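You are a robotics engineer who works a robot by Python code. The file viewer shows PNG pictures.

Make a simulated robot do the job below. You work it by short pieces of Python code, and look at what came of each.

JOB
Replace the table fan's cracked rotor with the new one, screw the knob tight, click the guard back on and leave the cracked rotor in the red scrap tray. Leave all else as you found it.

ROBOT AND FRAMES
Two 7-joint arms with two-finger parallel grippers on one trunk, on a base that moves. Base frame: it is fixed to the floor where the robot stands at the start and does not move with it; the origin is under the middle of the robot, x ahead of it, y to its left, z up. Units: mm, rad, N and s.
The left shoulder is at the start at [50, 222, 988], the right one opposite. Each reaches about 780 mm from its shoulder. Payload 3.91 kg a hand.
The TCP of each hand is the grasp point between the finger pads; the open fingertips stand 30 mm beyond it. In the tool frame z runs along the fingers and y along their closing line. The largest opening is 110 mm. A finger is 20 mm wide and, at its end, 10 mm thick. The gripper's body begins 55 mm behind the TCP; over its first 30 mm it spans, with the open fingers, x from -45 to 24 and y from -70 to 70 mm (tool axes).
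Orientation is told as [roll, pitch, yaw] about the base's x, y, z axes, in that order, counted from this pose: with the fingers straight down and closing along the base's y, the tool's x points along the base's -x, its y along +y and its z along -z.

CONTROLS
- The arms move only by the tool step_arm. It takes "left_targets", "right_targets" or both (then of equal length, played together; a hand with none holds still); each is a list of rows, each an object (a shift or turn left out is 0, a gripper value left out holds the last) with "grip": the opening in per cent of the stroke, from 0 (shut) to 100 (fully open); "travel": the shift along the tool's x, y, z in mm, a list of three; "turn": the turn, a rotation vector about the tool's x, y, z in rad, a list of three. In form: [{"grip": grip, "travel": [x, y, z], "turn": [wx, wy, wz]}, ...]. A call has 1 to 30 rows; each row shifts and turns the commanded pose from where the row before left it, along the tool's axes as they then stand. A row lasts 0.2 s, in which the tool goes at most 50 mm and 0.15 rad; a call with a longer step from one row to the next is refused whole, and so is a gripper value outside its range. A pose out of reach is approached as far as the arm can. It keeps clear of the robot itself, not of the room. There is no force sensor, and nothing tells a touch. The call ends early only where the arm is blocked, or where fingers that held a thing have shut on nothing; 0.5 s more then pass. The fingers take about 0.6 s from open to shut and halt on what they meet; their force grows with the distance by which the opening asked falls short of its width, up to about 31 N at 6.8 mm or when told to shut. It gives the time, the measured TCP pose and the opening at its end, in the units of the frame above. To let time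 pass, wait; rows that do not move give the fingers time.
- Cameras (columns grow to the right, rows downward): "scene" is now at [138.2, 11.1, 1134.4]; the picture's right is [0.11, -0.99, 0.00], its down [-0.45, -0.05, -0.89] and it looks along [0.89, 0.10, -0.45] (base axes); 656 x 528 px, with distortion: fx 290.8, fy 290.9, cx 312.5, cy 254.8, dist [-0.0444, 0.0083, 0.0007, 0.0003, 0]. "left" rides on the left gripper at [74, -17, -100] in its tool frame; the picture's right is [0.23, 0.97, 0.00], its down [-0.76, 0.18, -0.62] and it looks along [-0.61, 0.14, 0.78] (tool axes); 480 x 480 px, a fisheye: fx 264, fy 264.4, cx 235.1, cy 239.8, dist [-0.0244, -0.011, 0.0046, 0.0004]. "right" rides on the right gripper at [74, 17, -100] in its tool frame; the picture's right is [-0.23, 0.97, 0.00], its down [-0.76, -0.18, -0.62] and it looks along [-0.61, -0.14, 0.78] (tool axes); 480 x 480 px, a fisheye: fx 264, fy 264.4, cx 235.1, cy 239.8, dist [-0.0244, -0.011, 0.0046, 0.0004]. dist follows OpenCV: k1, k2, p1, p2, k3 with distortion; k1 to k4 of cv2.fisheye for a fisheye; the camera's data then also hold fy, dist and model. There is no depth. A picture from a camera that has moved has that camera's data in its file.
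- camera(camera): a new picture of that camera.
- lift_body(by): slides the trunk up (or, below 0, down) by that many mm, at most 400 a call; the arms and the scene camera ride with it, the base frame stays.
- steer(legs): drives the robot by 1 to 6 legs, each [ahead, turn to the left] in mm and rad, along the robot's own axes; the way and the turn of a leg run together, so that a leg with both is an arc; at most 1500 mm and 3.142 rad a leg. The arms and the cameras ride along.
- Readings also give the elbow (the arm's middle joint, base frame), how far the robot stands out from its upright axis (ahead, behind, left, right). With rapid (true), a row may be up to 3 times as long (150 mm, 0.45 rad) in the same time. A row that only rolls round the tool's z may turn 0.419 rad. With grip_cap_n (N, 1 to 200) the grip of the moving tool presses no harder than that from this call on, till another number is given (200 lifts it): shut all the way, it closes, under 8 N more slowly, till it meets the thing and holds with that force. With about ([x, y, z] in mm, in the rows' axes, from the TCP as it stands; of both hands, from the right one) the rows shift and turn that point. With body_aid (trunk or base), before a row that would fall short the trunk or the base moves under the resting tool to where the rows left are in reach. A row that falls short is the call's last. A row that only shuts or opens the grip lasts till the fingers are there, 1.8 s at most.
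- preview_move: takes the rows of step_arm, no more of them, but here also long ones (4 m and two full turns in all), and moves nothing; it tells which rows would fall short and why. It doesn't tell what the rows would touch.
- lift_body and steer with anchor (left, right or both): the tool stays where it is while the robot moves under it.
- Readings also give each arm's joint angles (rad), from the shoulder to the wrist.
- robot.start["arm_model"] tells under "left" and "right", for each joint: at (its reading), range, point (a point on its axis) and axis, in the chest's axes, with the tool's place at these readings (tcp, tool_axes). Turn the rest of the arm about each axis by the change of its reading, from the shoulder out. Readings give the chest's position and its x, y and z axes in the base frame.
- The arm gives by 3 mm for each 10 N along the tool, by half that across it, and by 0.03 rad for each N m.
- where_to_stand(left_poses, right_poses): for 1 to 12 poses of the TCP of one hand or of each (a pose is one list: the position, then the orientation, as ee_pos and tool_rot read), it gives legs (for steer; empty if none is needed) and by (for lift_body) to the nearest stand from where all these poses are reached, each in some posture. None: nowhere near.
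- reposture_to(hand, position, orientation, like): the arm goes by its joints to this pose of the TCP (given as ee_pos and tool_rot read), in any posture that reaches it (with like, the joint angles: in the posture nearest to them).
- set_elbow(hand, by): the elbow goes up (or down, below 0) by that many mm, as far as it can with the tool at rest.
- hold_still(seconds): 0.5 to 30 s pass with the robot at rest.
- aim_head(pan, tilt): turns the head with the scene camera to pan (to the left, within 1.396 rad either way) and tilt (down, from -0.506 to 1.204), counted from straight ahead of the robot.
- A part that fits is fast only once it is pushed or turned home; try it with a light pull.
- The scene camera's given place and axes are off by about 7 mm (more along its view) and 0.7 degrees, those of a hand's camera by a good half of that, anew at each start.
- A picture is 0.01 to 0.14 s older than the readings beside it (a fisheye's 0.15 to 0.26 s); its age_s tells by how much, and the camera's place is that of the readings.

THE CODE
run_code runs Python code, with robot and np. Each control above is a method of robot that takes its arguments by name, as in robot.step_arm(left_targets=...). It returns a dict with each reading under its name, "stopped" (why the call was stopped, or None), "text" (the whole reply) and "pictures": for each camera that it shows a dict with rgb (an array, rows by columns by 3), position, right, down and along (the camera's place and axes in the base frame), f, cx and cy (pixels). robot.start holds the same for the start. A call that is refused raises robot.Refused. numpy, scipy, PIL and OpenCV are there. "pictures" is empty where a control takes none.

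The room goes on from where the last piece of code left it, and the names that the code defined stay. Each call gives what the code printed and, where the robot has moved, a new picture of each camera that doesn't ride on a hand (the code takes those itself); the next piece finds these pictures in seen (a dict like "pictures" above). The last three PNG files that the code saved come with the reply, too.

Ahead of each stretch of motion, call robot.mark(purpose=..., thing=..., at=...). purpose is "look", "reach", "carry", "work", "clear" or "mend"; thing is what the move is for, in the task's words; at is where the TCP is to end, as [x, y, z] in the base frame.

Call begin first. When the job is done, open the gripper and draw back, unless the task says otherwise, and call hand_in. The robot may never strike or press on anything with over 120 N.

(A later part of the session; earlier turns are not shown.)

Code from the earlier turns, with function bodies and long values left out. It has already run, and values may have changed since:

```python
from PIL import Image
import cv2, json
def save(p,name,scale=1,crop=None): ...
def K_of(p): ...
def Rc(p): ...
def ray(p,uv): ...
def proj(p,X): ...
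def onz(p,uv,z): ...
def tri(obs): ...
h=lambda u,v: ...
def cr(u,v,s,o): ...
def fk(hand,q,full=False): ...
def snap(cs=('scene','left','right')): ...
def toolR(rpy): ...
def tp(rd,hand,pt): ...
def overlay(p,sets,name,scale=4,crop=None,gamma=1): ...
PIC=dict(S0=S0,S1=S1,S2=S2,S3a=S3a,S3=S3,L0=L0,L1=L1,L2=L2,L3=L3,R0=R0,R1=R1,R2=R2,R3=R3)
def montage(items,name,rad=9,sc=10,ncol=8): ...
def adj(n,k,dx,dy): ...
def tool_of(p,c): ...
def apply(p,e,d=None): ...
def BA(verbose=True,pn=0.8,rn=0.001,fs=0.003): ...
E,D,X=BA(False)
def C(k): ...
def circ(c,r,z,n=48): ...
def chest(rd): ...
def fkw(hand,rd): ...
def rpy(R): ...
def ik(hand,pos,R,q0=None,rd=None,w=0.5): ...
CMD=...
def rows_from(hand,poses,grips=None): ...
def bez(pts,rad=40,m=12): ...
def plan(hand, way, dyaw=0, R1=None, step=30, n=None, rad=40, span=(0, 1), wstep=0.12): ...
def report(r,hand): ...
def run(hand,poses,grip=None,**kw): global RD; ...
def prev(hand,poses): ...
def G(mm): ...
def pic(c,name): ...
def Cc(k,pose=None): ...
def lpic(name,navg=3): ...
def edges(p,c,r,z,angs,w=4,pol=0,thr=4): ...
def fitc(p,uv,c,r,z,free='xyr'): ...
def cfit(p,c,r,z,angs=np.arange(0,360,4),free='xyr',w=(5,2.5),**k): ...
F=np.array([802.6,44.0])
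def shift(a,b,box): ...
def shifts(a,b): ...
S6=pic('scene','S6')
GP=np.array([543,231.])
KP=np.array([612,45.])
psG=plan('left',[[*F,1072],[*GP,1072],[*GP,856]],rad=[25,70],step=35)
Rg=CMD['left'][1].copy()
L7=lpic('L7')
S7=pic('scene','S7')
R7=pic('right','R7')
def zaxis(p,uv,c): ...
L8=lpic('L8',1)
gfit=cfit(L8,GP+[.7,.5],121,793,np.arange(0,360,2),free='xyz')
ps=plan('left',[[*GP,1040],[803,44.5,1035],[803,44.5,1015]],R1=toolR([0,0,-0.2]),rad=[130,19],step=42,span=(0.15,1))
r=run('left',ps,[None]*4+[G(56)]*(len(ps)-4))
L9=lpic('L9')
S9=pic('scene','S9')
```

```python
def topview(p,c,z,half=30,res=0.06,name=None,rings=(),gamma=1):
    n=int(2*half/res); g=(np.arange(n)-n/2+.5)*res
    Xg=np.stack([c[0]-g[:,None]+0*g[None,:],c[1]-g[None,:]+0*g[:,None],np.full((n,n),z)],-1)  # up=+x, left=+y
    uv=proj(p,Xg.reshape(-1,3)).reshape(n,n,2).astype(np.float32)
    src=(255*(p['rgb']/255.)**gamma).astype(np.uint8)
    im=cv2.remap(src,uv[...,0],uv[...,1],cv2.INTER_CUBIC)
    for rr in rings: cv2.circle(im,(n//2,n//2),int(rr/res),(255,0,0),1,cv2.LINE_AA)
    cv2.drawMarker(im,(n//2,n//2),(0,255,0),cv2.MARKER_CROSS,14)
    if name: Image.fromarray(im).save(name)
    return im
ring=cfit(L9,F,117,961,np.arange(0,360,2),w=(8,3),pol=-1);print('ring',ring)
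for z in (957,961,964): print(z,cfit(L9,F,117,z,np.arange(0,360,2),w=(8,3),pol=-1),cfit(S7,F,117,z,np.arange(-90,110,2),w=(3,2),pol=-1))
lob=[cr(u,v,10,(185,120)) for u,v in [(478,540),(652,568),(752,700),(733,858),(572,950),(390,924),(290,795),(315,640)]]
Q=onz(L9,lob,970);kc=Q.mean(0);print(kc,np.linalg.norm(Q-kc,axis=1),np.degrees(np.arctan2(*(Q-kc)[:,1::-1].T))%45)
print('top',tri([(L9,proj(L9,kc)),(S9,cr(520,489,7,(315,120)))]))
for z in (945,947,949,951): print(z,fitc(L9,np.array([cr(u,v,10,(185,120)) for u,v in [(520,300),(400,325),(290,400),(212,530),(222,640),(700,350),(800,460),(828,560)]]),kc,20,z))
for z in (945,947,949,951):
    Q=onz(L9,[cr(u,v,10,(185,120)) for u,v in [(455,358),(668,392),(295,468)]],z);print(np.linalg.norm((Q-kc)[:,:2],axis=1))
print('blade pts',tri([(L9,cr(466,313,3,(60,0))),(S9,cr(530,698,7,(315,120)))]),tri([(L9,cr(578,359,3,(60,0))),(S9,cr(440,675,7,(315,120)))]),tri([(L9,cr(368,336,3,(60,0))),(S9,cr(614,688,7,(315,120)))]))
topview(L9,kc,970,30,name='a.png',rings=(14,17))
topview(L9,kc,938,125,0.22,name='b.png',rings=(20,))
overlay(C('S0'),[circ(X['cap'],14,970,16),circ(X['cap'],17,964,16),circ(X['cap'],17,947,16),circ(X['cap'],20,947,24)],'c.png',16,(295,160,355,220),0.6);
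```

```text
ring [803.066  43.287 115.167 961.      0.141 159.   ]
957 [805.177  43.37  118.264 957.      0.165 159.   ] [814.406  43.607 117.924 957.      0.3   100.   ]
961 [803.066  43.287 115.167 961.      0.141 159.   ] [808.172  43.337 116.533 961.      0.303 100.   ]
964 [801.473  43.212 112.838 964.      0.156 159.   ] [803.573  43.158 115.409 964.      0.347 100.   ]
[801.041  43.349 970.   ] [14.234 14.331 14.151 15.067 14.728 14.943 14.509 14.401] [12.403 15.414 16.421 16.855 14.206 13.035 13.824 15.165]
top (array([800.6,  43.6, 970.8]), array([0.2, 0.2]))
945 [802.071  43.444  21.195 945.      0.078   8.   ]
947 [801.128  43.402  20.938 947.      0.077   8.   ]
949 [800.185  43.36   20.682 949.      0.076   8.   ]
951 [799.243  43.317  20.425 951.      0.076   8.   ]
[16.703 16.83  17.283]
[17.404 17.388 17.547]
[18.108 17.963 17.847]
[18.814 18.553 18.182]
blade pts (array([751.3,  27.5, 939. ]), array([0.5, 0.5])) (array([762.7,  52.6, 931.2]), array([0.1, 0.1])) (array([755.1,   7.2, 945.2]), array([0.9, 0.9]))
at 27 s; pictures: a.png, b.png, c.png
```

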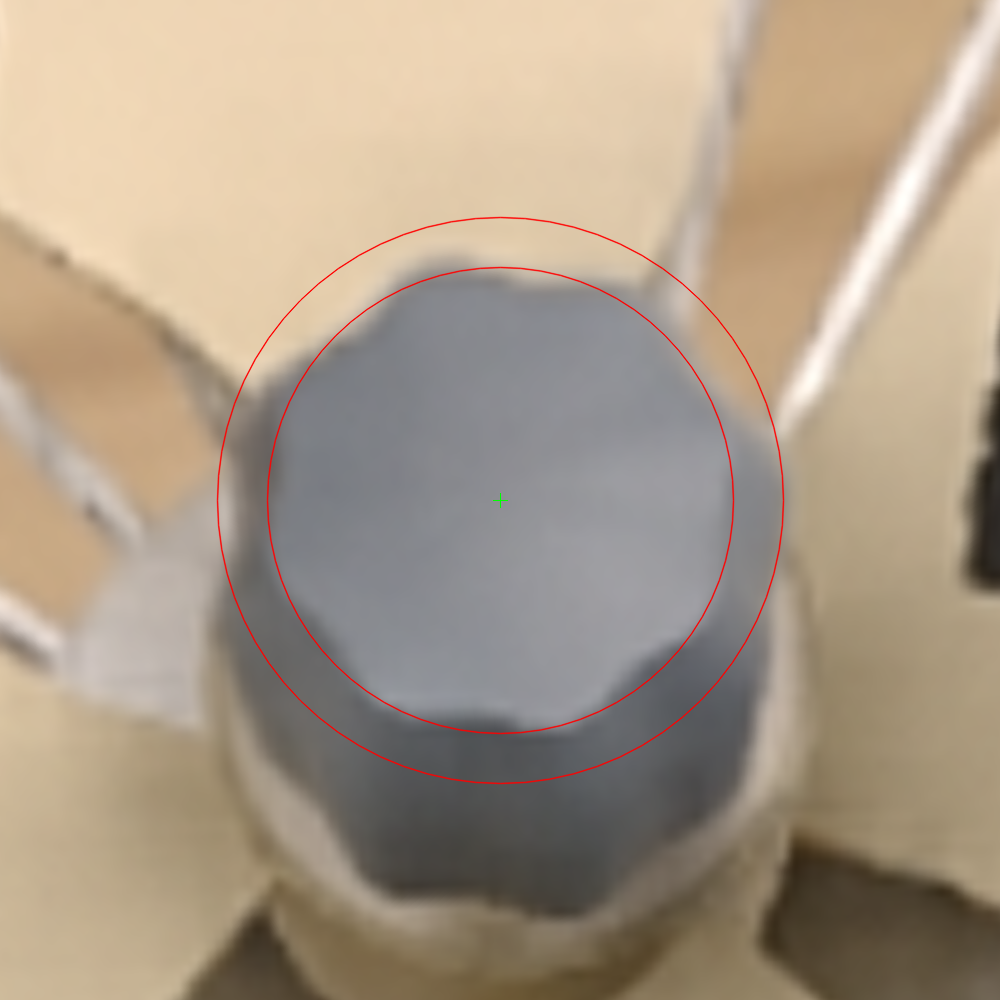

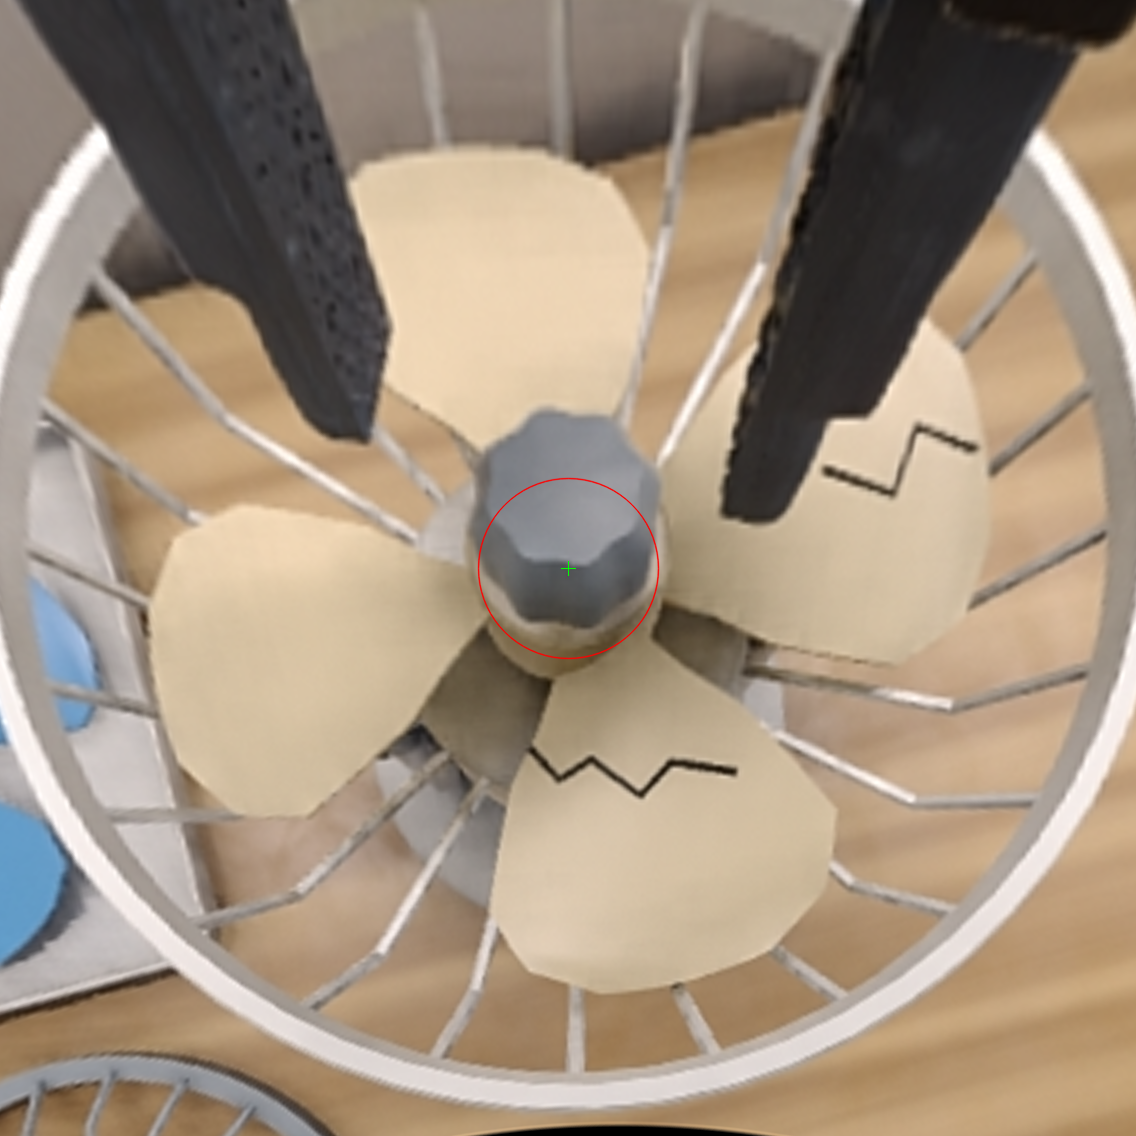

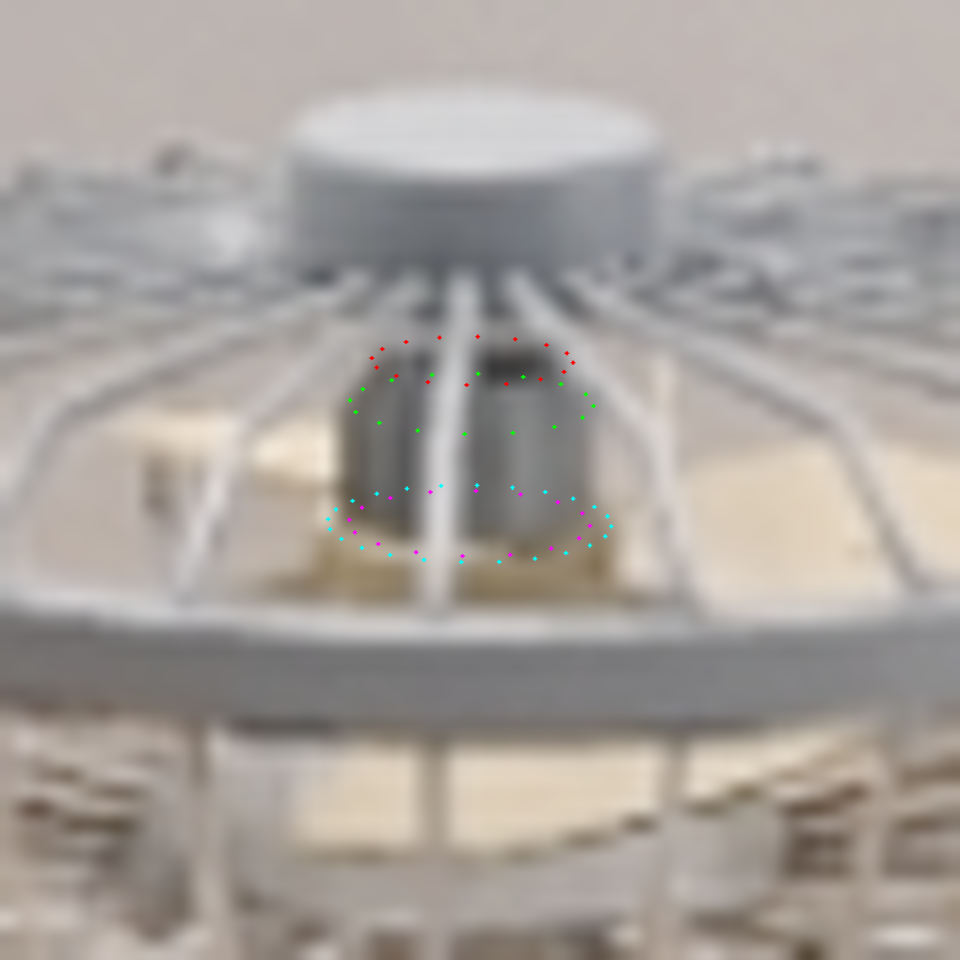

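```python
F=np.array([802.0,43.5])
robot.mark(purpose='reach',thing='knob',at=[*F,981.5])
r=run('left',plan('left',[[*F,981.5]],R1=toolR([0,0,-0.136]),n=4))
L10=lpic('L10');S10=pic('scene','S10');R10=pic('right','R10')
print(fkw('left',r)[0],tool_of(PIC['L10'],'L')[0])
for z in (957,961,964): print(z,cfit(L9,F,116,z,np.arange(0,360,2),w=(8,3),pol=-1),cfit(L10,F,115.2-(z-961)*1,z,np.arange(0,360,2),w=(8,3),pol=-1))
for z in (967,970): print(z,cfit(L9,[801+(970-z)*.5,43.35],14.2,z,np.arange(0,360,3),w=(3,3),thr=2),cfit(L10,[801+(970-z)*.65,43.35],14.2,z,np.arange(0,360,3),w=(5,4,3),thr=2))
save(L10,'a.png',3,(60,0,420,340)); save(S10,'b.png',7,(315,120,465,290))
topview(L10,F,970,30,name='c.png',rings=(14,17));
```

```text
t 28.4 left pos [801.7, 43.4, 980.9] rot [0.001, -0.004, -0.142] w 55.4 | cmd [802.   43.5 981.5] [ 0.     0.    -0.136] 
  q [1.62, 0.546, -1.74, 0.988, -1.459, 1.47, -2.494] elb [586.5, 235.2, 1199.3] chest [163.6, 6.1, 1188.3] STOP: None
[800.95   43.946 982.488] [802.492  43.858 981.51 ]
957 [805.183  43.368 118.263 957.      0.166 159.   ] [806.187  43.945 120.494 957.      0.092 118.   ]
961 [803.056  43.29  115.162 961.      0.166 159.   ] [803.416  43.611 116.445 961.      0.095 118.   ]
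964 [801.479  43.206 112.841 964.      0.16  159.   ] [801.334  43.36  113.405 964.      0.101 118.   ]
967 [803.029  43.55   14.323 967.      0.478 120.   ] [804.488  43.327  14.274 967.      0.455 115.   ]
970 [801.389  43.475  14.    970.      0.473 120.   ] [802.251  43.1    13.908 970.      0.471 116.   ]
at 28 s; pictures: scene, a.png, b.png, c.png
```

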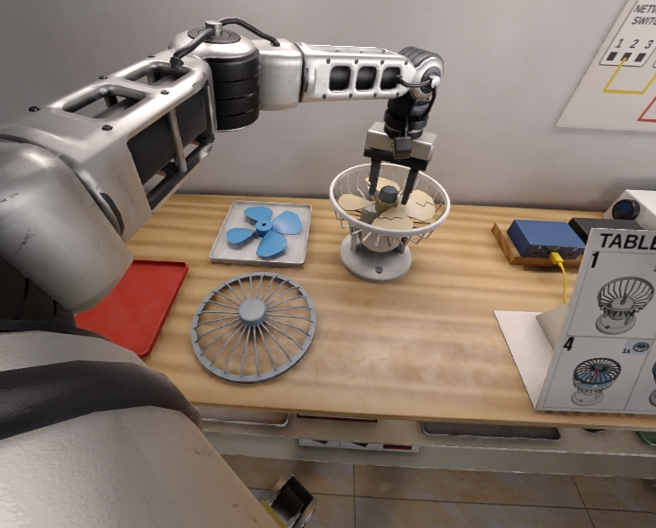

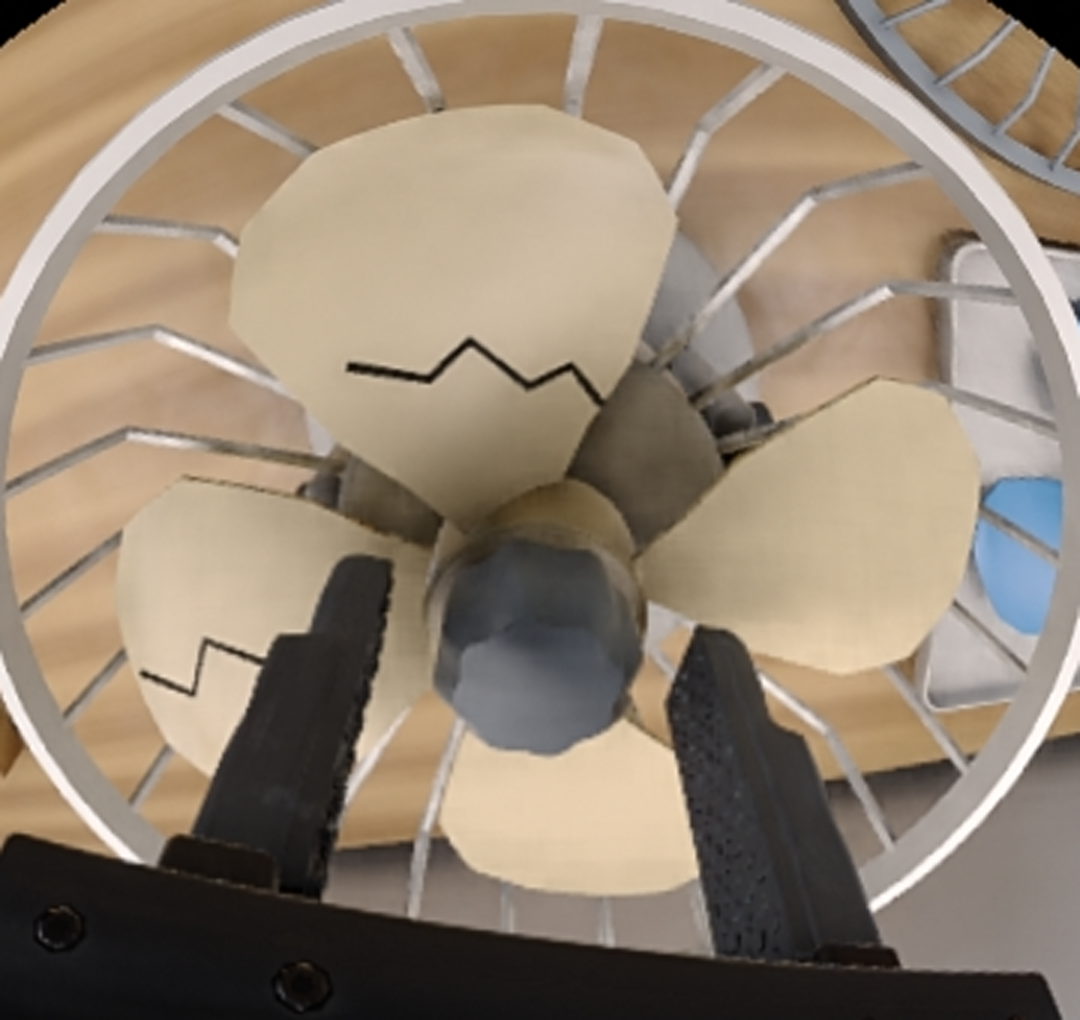

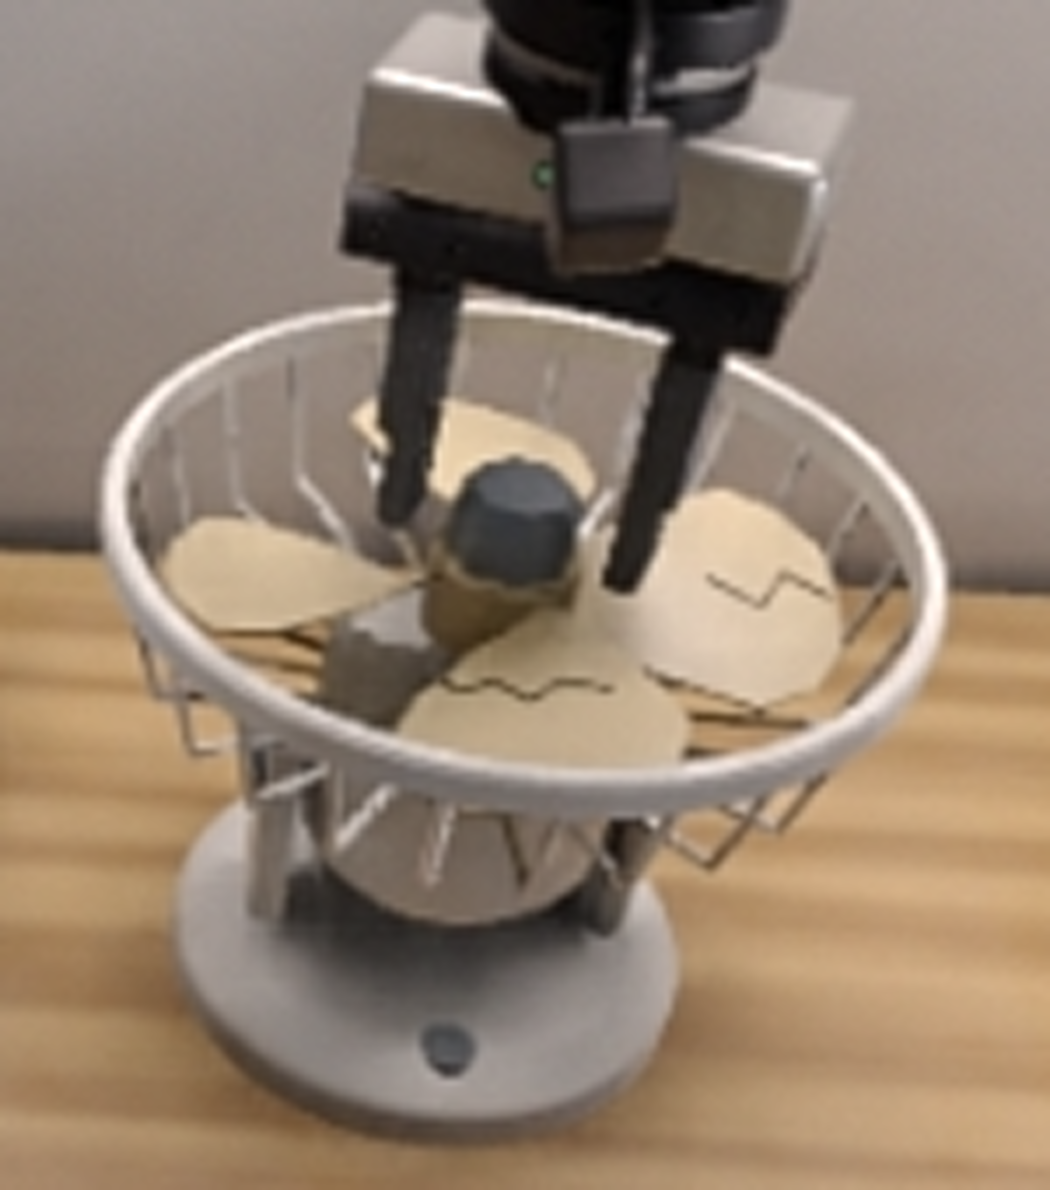

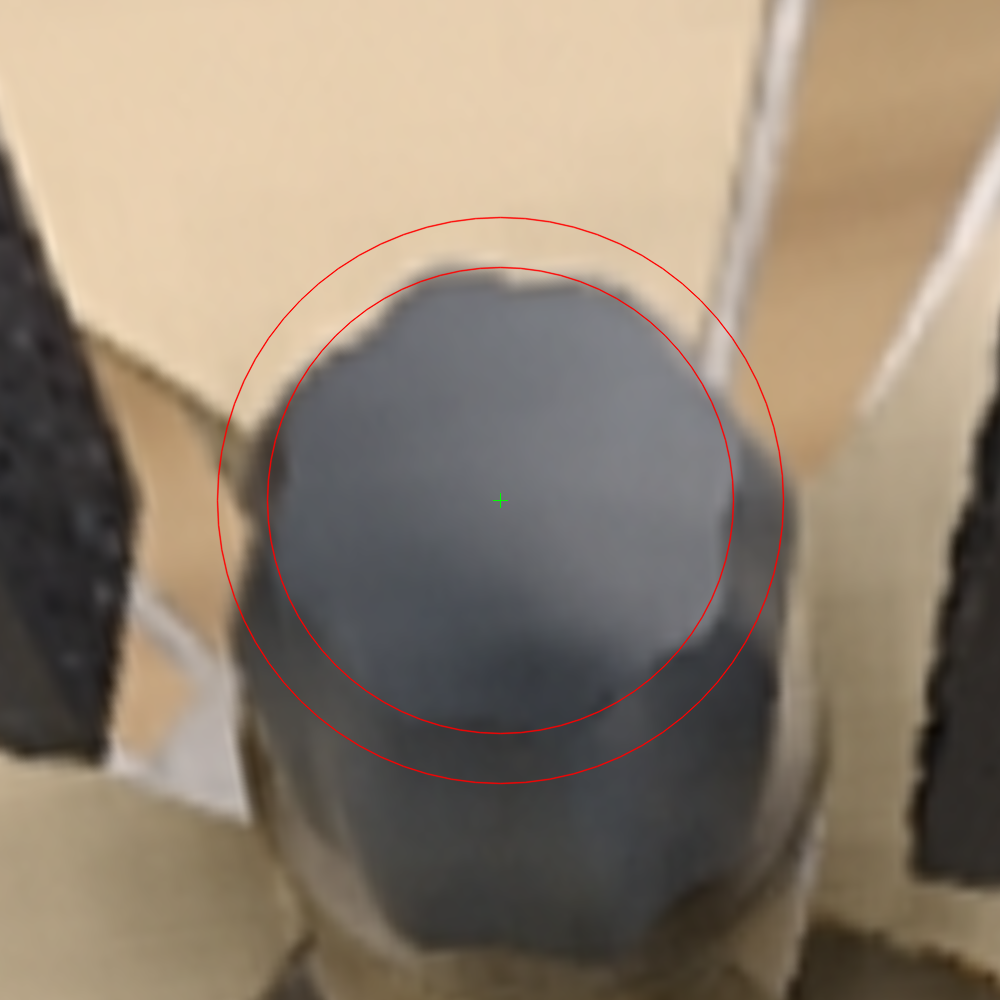

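```python
r=run('left',[tuple(CMD['left'])],0)
L11=lpic('L11');S11=pic('scene','S11')
robot.mark(purpose='work',thing='knob',at=[*F,982])
r=run('left',plan('left',[[*F,981.6]],dyaw=0.25,n=3))
L12=lpic('L12');S12=pic('scene','S12')
shifts(S10,S11);shifts(S10,S12)
save(L11,'a.png',3,(60,0,420,340)); save(L12,'b.png',3,(60,0,420,340)); save(S12,'c.png',7,(315,120,465,290))
```

```text
t 29.1 left pos [801.7, 43.5, 980.8] rot [0.001, -0.004, -0.14] w 33.5 | cmd [802.   43.5 981.5] [ 0.     0.    -0.136] 
  q [1.62, 0.546, -1.74, 0.988, -1.459, 1.47, -2.492] elb [586.5, 235.2, 1199.3] chest [163.7, 6.1, 1188.3] STOP: None
t 30.2 left pos [801.8, 43.4, 980.9] rot [-0.001, -0.003, 0.106] w 33.5 | cmd [802.   43.5 981.6] [0.    0.    0.114] 
  q [1.62, 0.545, -1.742, 0.986, -1.457, 1.471, -2.248] elb [586.2, 236.1, 1195.9] chest [163.7, 6.1, 1188.3] STOP: None
{'button': array([-0.03, -0.  ]), 'base': array([0.  , 0.01]), 'rim': array([-0.  ,  0.01]), 'card': array([-0.06, -0.01]), 'tray': array([0.03, 0.01])}
{'button': array([-0.02, -0.01]), 'base': array([0.  , 0.02]), 'rim': array([0.  , 0.06]), 'card': array([-0.03, -0.03]), 'tray': array([0.01, 0.  ])}
at 30 s; pictures: scene, a.png, b.png, c.png
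```

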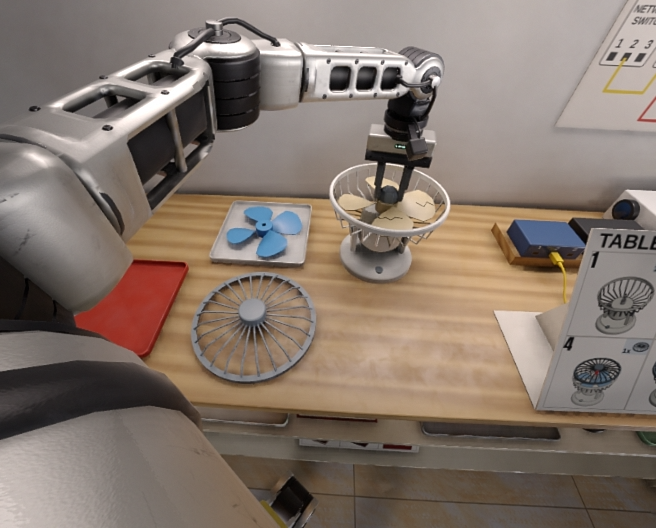

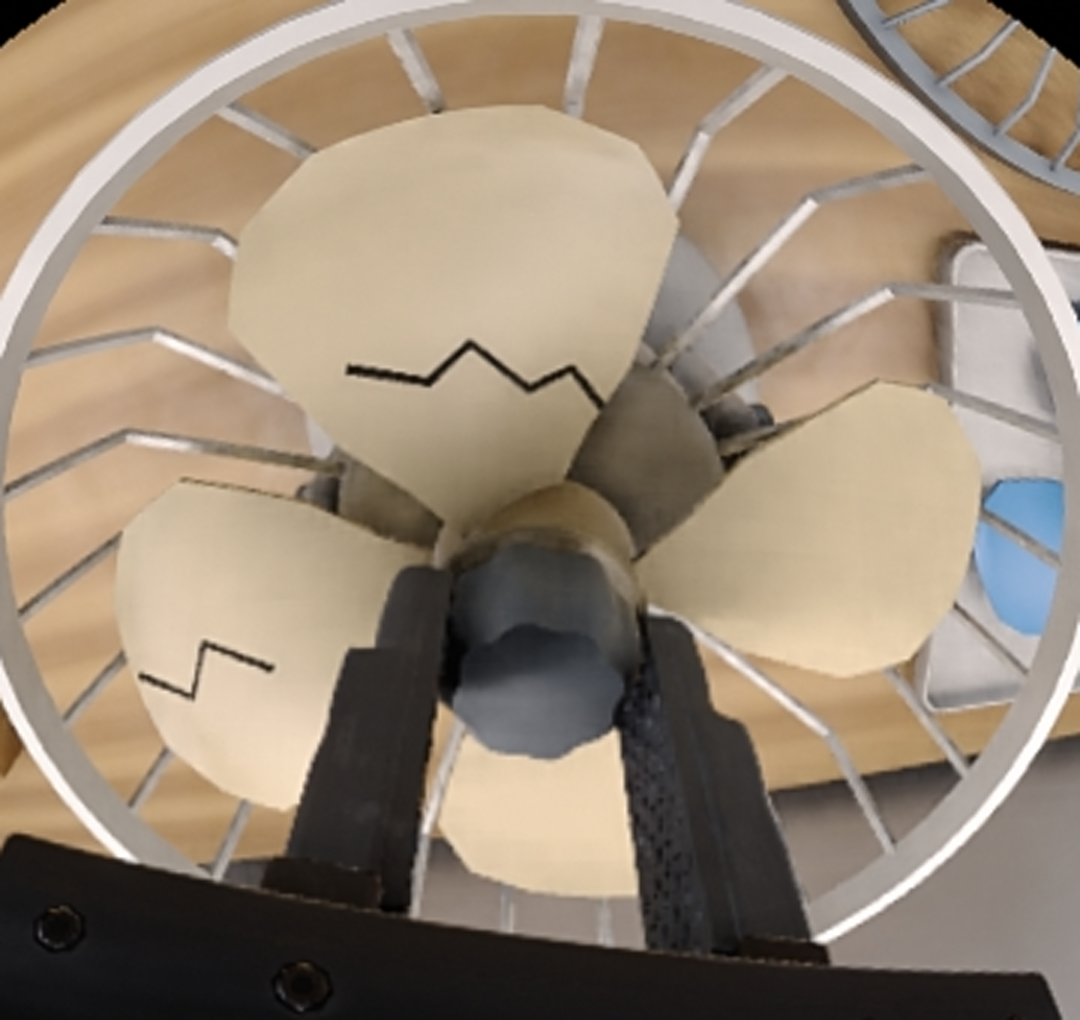

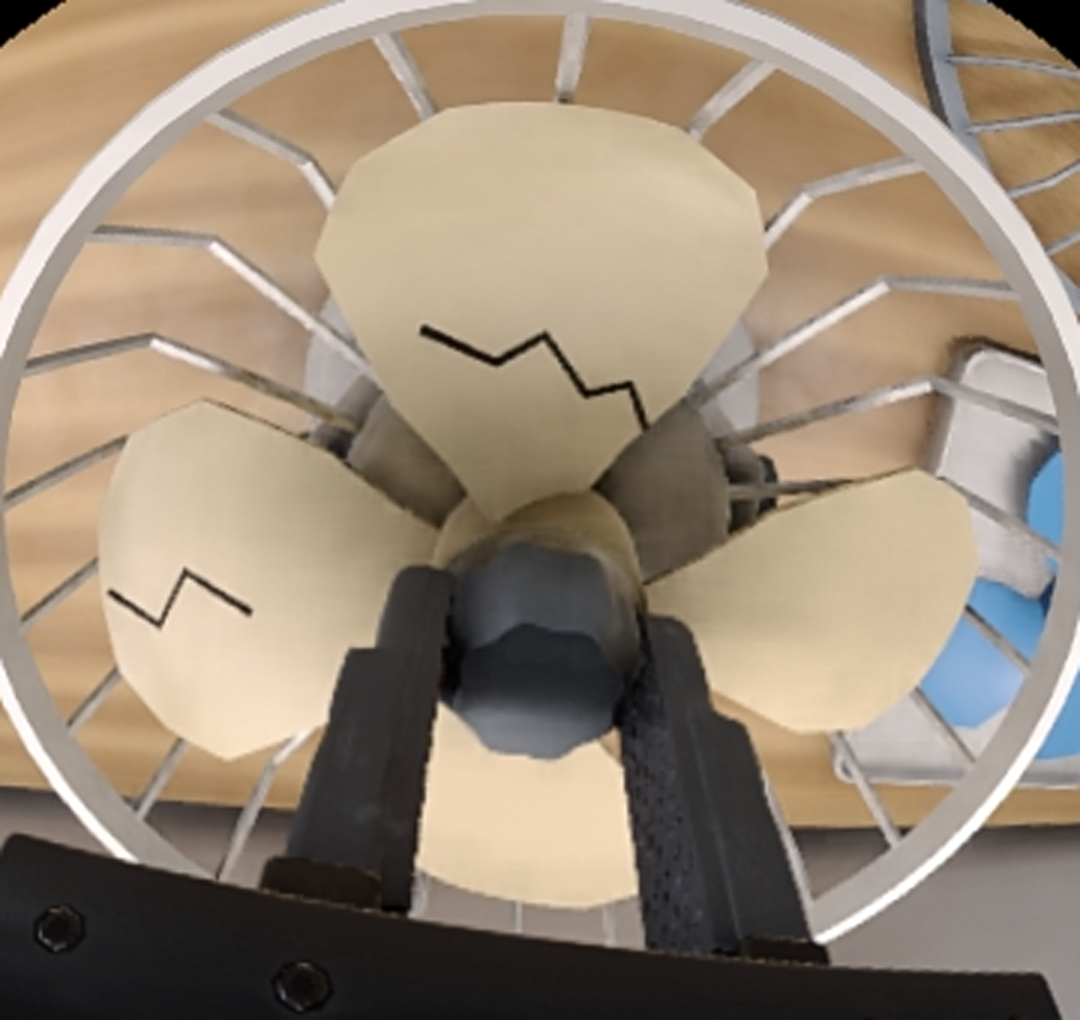

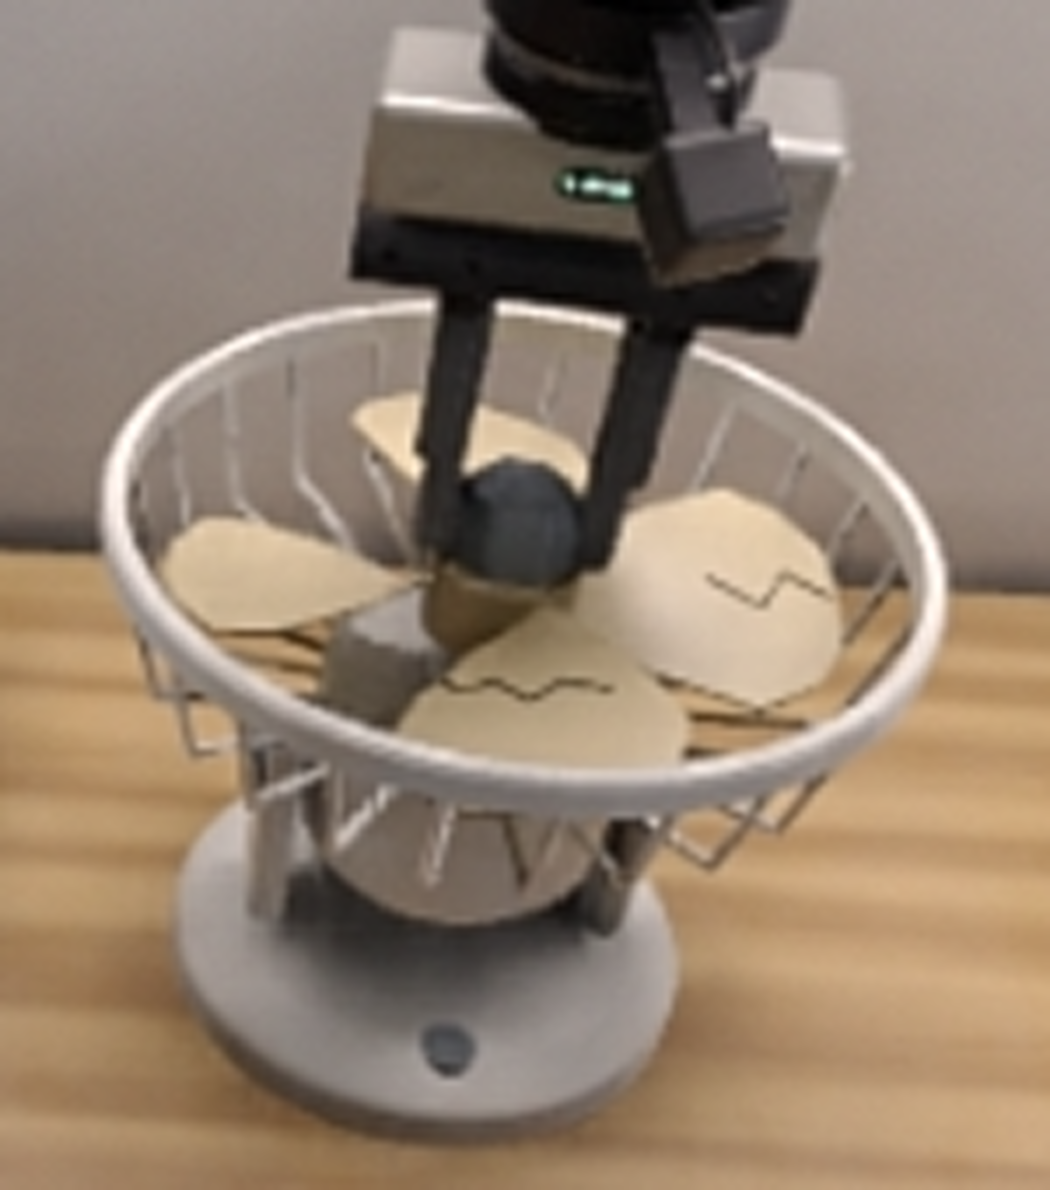

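```python
def ringfit(p,z=962.7,r=114.7,c=None):
    c=F if c is None else c
    # leave out the parts that the fingers and the gripper's body hide
    angs=[a for a in np.arange(0,360,1.5) if proj(p,[c[0]+r*np.cos(np.radians(a)),c[1]+r*np.sin(np.radians(a)),z])[1]<272]
    return cfit(p,c,r,z,angs,free='xyz',w=(8,4,2.5),pol=-1)
KB=(215,195,262,255)
print(ringfit(L10),ringfit(L11),ringfit(L12),shift(L11,L12,KB))
YAW=0.114
def twist(dy,z,wstep=0.3,c=None):
    global YAW
    c=F if c is None else c
    try: r=run('left',plan('left',[[*c,z]],dyaw=dy,wstep=wstep))
    except robot.Refused as e:
        print('refused',e); r=run('left',plan('left',[[*c,z]],dyaw=dy,wstep=0.148))
    YAW+=dy; return r
r=twist(1.5,982.6)
L13=lpic('L13');S13=pic('scene','S13')
shifts(S10,S13);print(ringfit(L13),shift(L11,L13,KB))
save(L13,'b.png',3,(60,0,420,340)); save(S13,'c.png',10,(345,150,435,240))
```

```text
[802.173  43.467 114.7   962.694   0.09  128.   ] [802.553  43.495 114.7   963.381   0.097 129.   ] [802.534  43.575 114.7   963.407   0.109 128.   ] [-0.79  0.85]
t 32.4 left pos [802.9, 43.1, 983.0] rot [0.003, -0.004, 1.616] w 33.5 | cmd [802.   43.5 982.6] [0.    0.    1.614] 
  q [1.649, 0.532, -1.806, 0.972, -1.403, 1.452, -0.749] elb [588.0, 229.4, 1202.7] chest [164.0, 6.1, 1188.3] STOP: None
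{'button': array([ 0.08, -0.03]), 'base': array([ 0.06, -0.01]), 'rim': array([ 0.12, -0.04]), 'card': array([0.12, 0.05]), 'tray': array([ 0.01, -0.02])}
[802.216  43.823 114.7   964.109   0.105 128.   ] [-11.05  10.94]
at 32 s; pictures: scene, b.png, c.png
```

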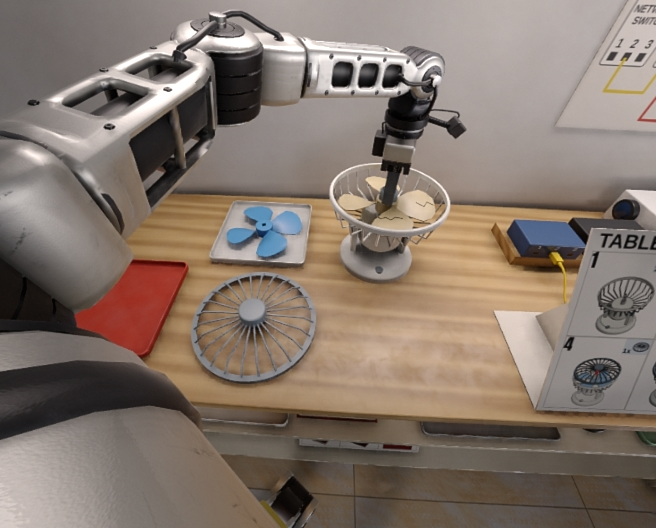

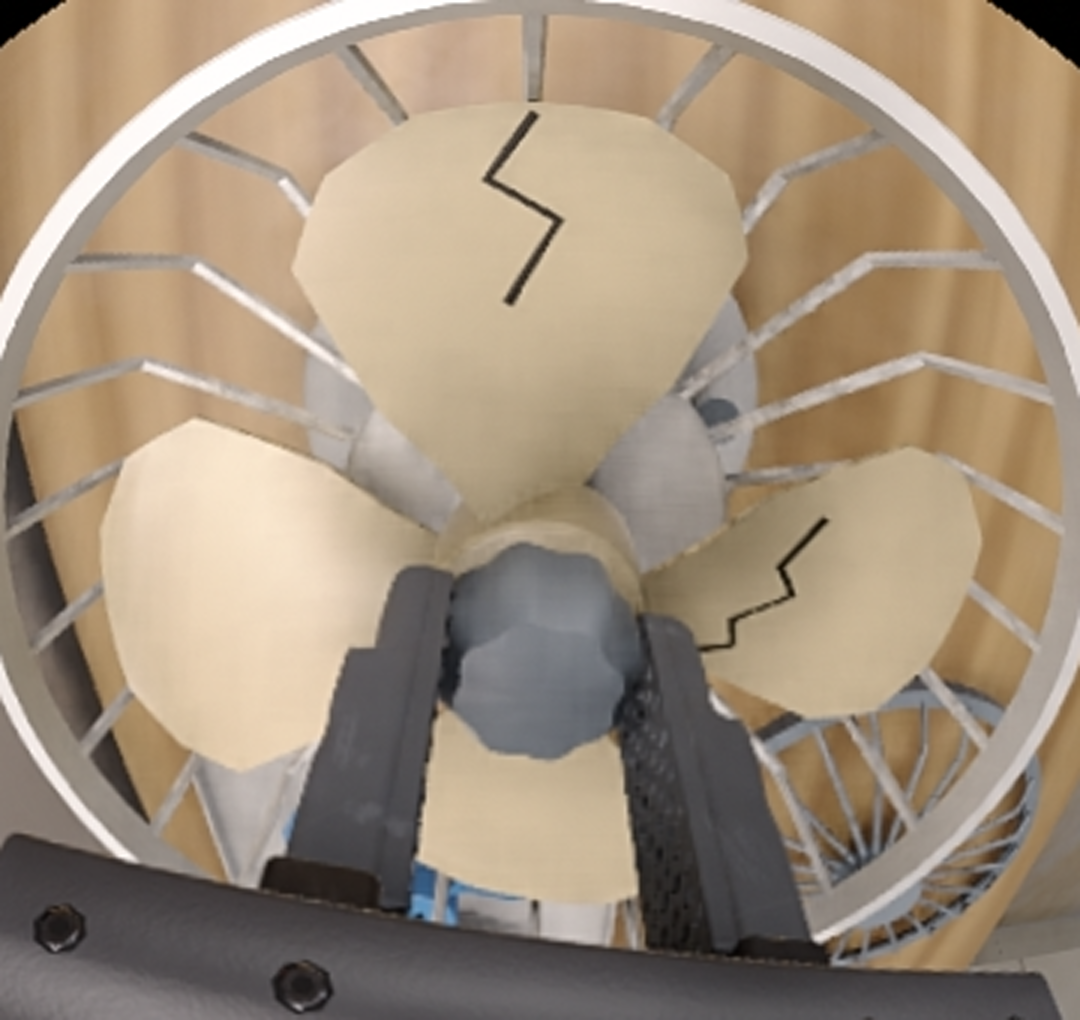

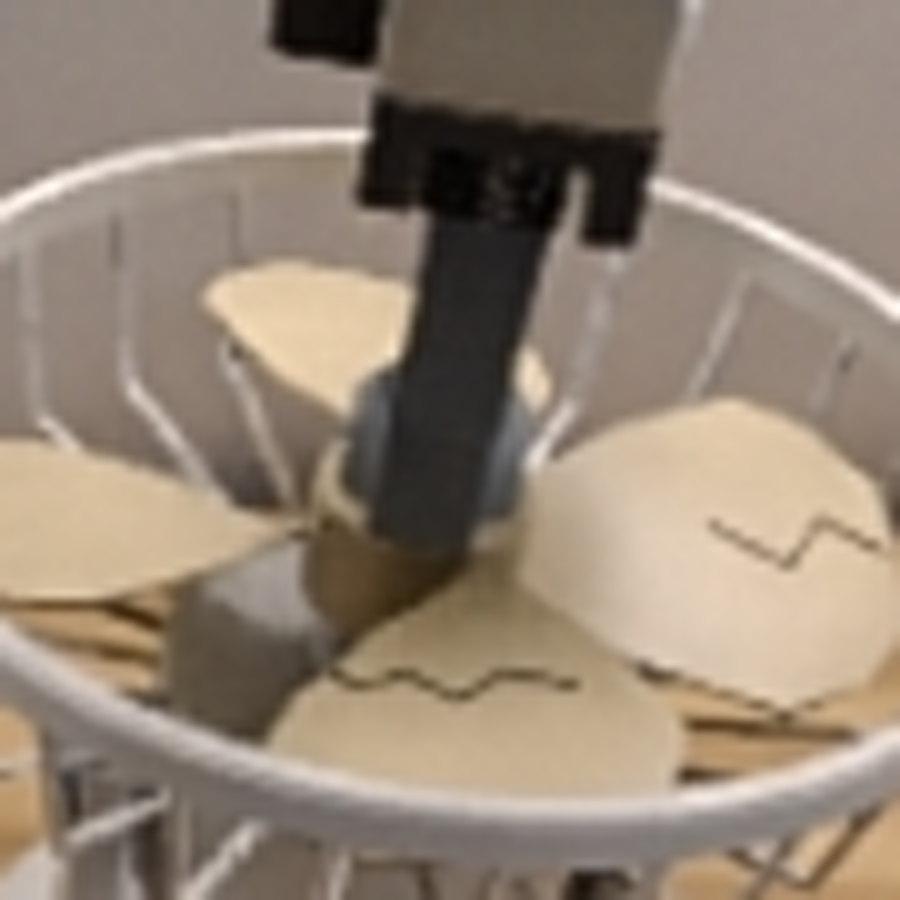

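```python
def status(tag,show=True):
    Lp=lpic('L'+tag);Sp=pic('scene','S'+tag)
    o=ringfit(Lp); print(tag,'yaw %.2f'%YAW,'ring',o,'actual z %.2f'%(CMD['left'][0][2]-(o[3]-962.7)),'lag %.2f'%(o[3]-962.7)); shifts(S10,Sp)
    if show: save(Lp,'b.png',3,(60,0,420,340)); save(Sp,'c.png',7,(315,110,475,290))
    return o
r=twist(1.6,983.0); o=status('14',False)
if o[3]-962.7>0.7 and not r['stopped']:
    r=twist(1.95,983.5); o=status('15')
```

```text
t 34.3 left pos [802.0, 44.0, 981.9] rot [0.002, -0.003, -3.073] w 33.5 | cmd [802.   43.5 983. ] [ 0.     0.    -3.069] 
  q [1.663, 0.536, -1.834, 0.979, -1.381, 1.436, 0.845] elb [585.5, 233.3, 1204.6] chest [165.7, 6.1, 1187.9] STOP: None
14 yaw 3.21 ring [801.616  43.629 114.7   964.134   0.1   130.   ] actual z 981.57 lag 1.43
{'button': array([ 0.02, -0.02]), 'base': array([0.01, 0.01]), 'rim': array([0.09, 0.04]), 'card': array([0.24, 0.15]), 'tray': array([-0.06,  0.01])}
t 36.3 left pos [802.7, 45.5, 983.0] rot [0.004, -0.001, -1.124] w 33.5 | cmd [802.   43.5 983.5] [ 0.     0.    -1.119] 
  q [1.717, 0.525, -1.951, 0.991, -1.297, 1.388, 2.793] elb [584.5, 230.8, 1219.0] chest [165.8, 6.2, 1187.7] STOP: None
15 yaw 5.16 ring [802.054  42.849 114.7   964.272   0.118 130.   ] actual z 981.93 lag 1.57
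{'button': array([ 0.19, -0.06]), 'base': array([ 0.11, -0.07]), 'rim': array([ 0.2 , -0.02]), 'card': array([0.5 , 0.21]), 'tray': array([-0.06, -0.11])}
at 36 s; pictures: scene, b.png, c.png
```

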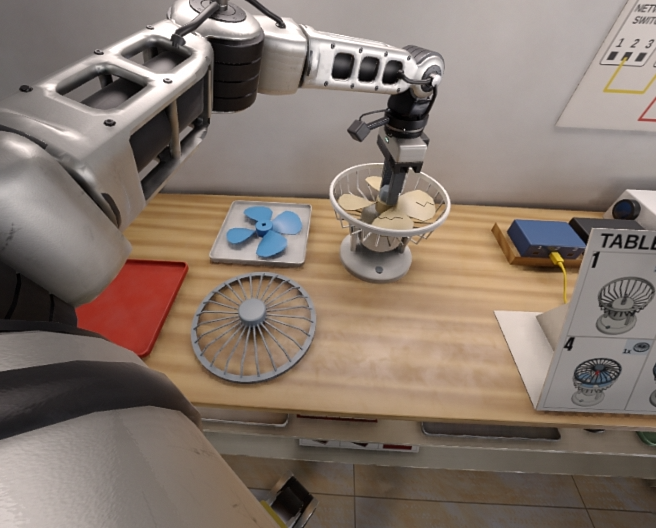

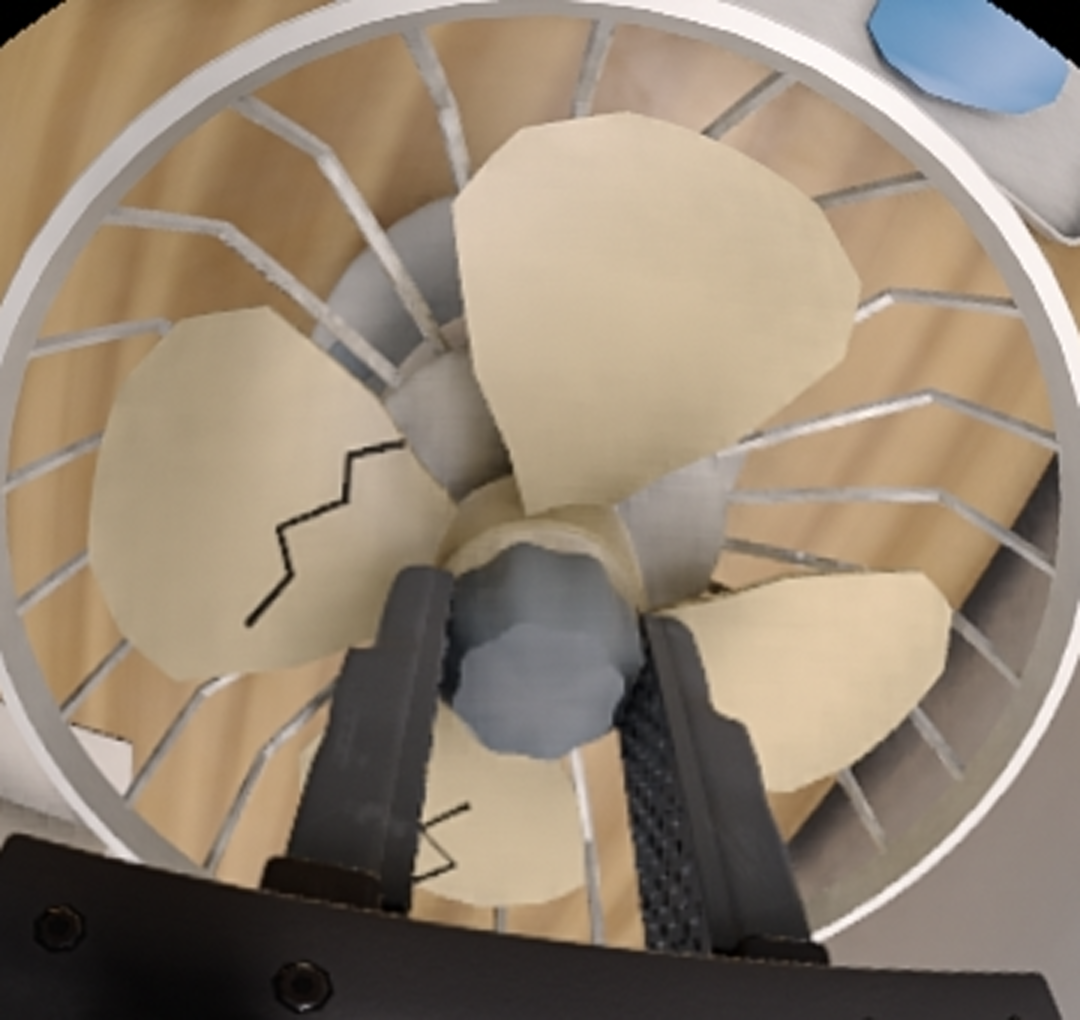

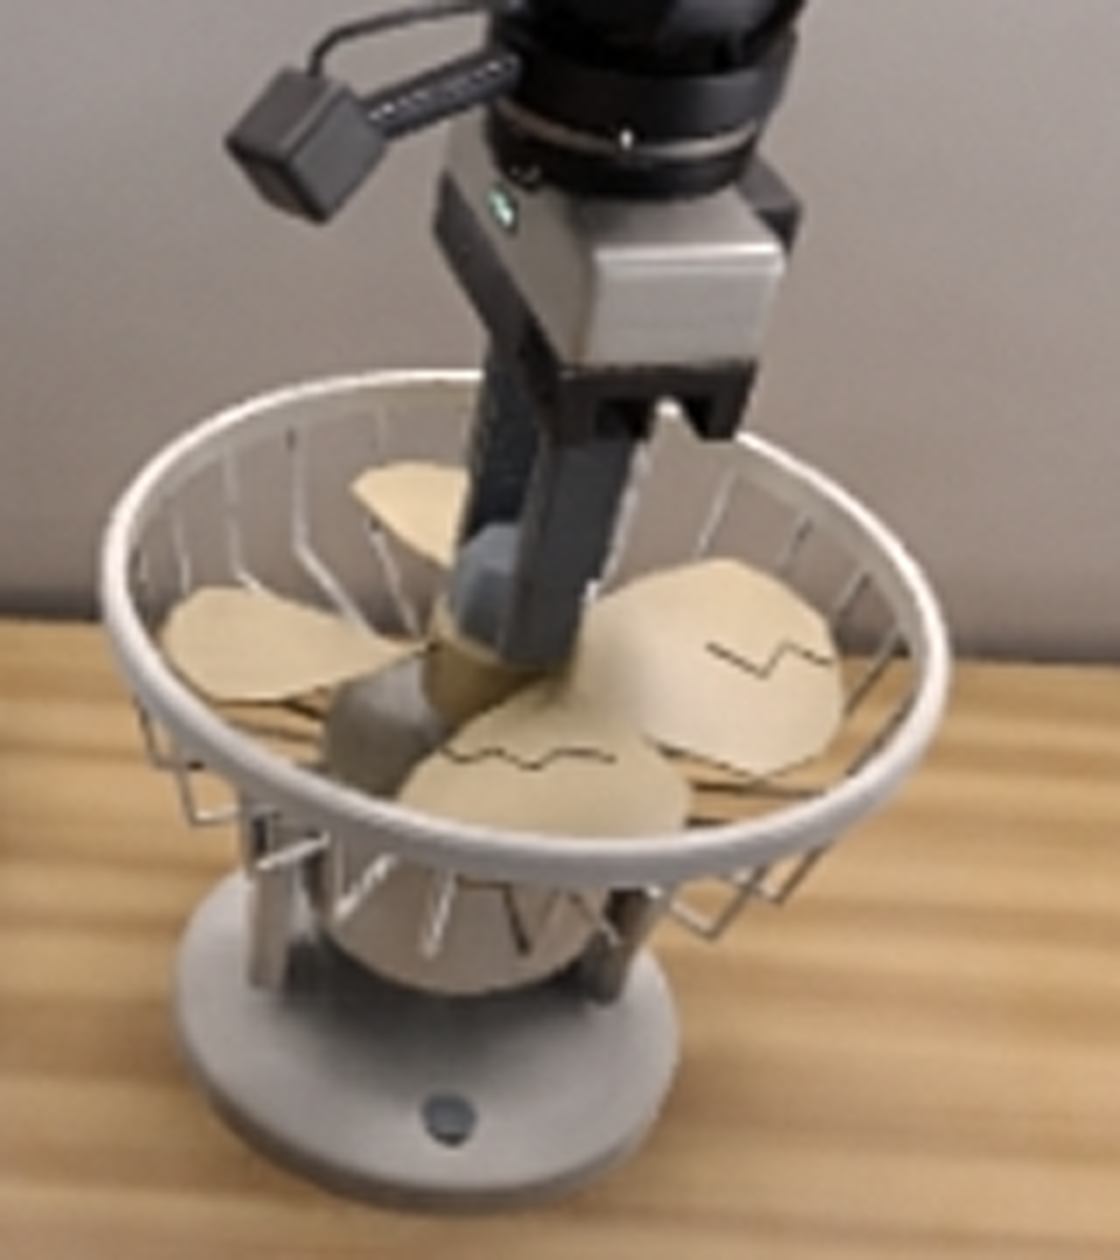

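```python
TURNED=5.3
r=run('left',[tuple(CMD['left'])],G(46))
r=twist(-7*np.pi/4,982.3,wstep=0.41); o=status('16',False)
r=run('left',[tuple(CMD['left'])],0); o=status('17',False)
r=twist(1.4,984.2); TURNED+=1.4; o=status('18')
```

```text
t 37.6 left pos [801.7, 43.7, 983.3] rot [0.004, -0.001, -1.124] w 45.5 | cmd [802.   43.5 983.5] [ 0.     0.    -1.119] 
  q [1.719, 0.524, -1.95, 0.988, -1.295, 1.391, 2.789] elb [581.4, 228.8, 1217.1] chest [164.7, 5.7, 1187.6] STOP: None
t 41.4 left pos [802.4, 44.2, 982.6] rot [-0.005, 0.0, -0.335] w 45.5 | cmd [802.   43.5 982.3] [ 0.     0.    -0.334] 
  q [1.613, 0.545, -1.728, 0.977, -1.461, 1.477, -2.695] elb [584.0, 232.8, 1198.0] chest [164.6, 6.7, 1188.4] STOP: None
16 yaw -0.33 ring [802.508  44.057 114.7   963.041   0.106 129.   ] actual z 981.96 lag 0.34
{'button': array([-0.11,  0.32]), 'base': array([-0.1,  0.3]), 'rim': array([-0.08,  0.49]), 'card': array([-0.55,  0.36]), 'tray': array([-0.03,  0.31])}
t 42.2 left pos [802.4, 44.3, 982.5] rot [0.0, -0.004, -0.335] w 33.6 | cmd [802.   43.5 982.3] [ 0.     0.    -0.334] 
  q [1.614, 0.548, -1.73, 0.986, -1.466, 1.473, -2.69] elb [581.3, 234.1, 1195.4] chest [164.6, 6.8, 1188.4] STOP: None
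17 yaw -0.33 ring [802.055  43.652 114.7   963.144   0.11  129.   ] actual z 981.86 lag 0.44
{'button': array([-0.06,  0.34]), 'base': array([-0.06,  0.3 ]), 'rim': array([-0.09,  0.5 ]), 'card': array([-0.49,  0.41]), 'tray': array([-0.05,  0.31])}
t 43.8 left pos [802.5, 44.1, 982.7] rot [0.002, -0.006, 1.067] w 33.6 | cmd [802.   43.5 984.2] [0.    0.    1.066] 
  q [1.644, 0.538, -1.789, 0.981, -1.421, 1.459, -1.292] elb [584.3, 231.7, 1201.8] chest [163.9, 6.5, 1186.9] STOP: None
18 yaw 1.07 ring [802.014  43.426 114.7   964.767   0.105 130.   ] actual z 982.13 lag 2.07
{'button': array([ 0.04, -0.2 ]), 'base': array([ 0.07, -0.16]), 'rim': array([ 0.2 , -0.22]), 'card': array([ 0.4 , -0.08]), 'tray': array([ 0.03, -0.21])}
at 44 s; pictures: scene, b.png, c.png
```

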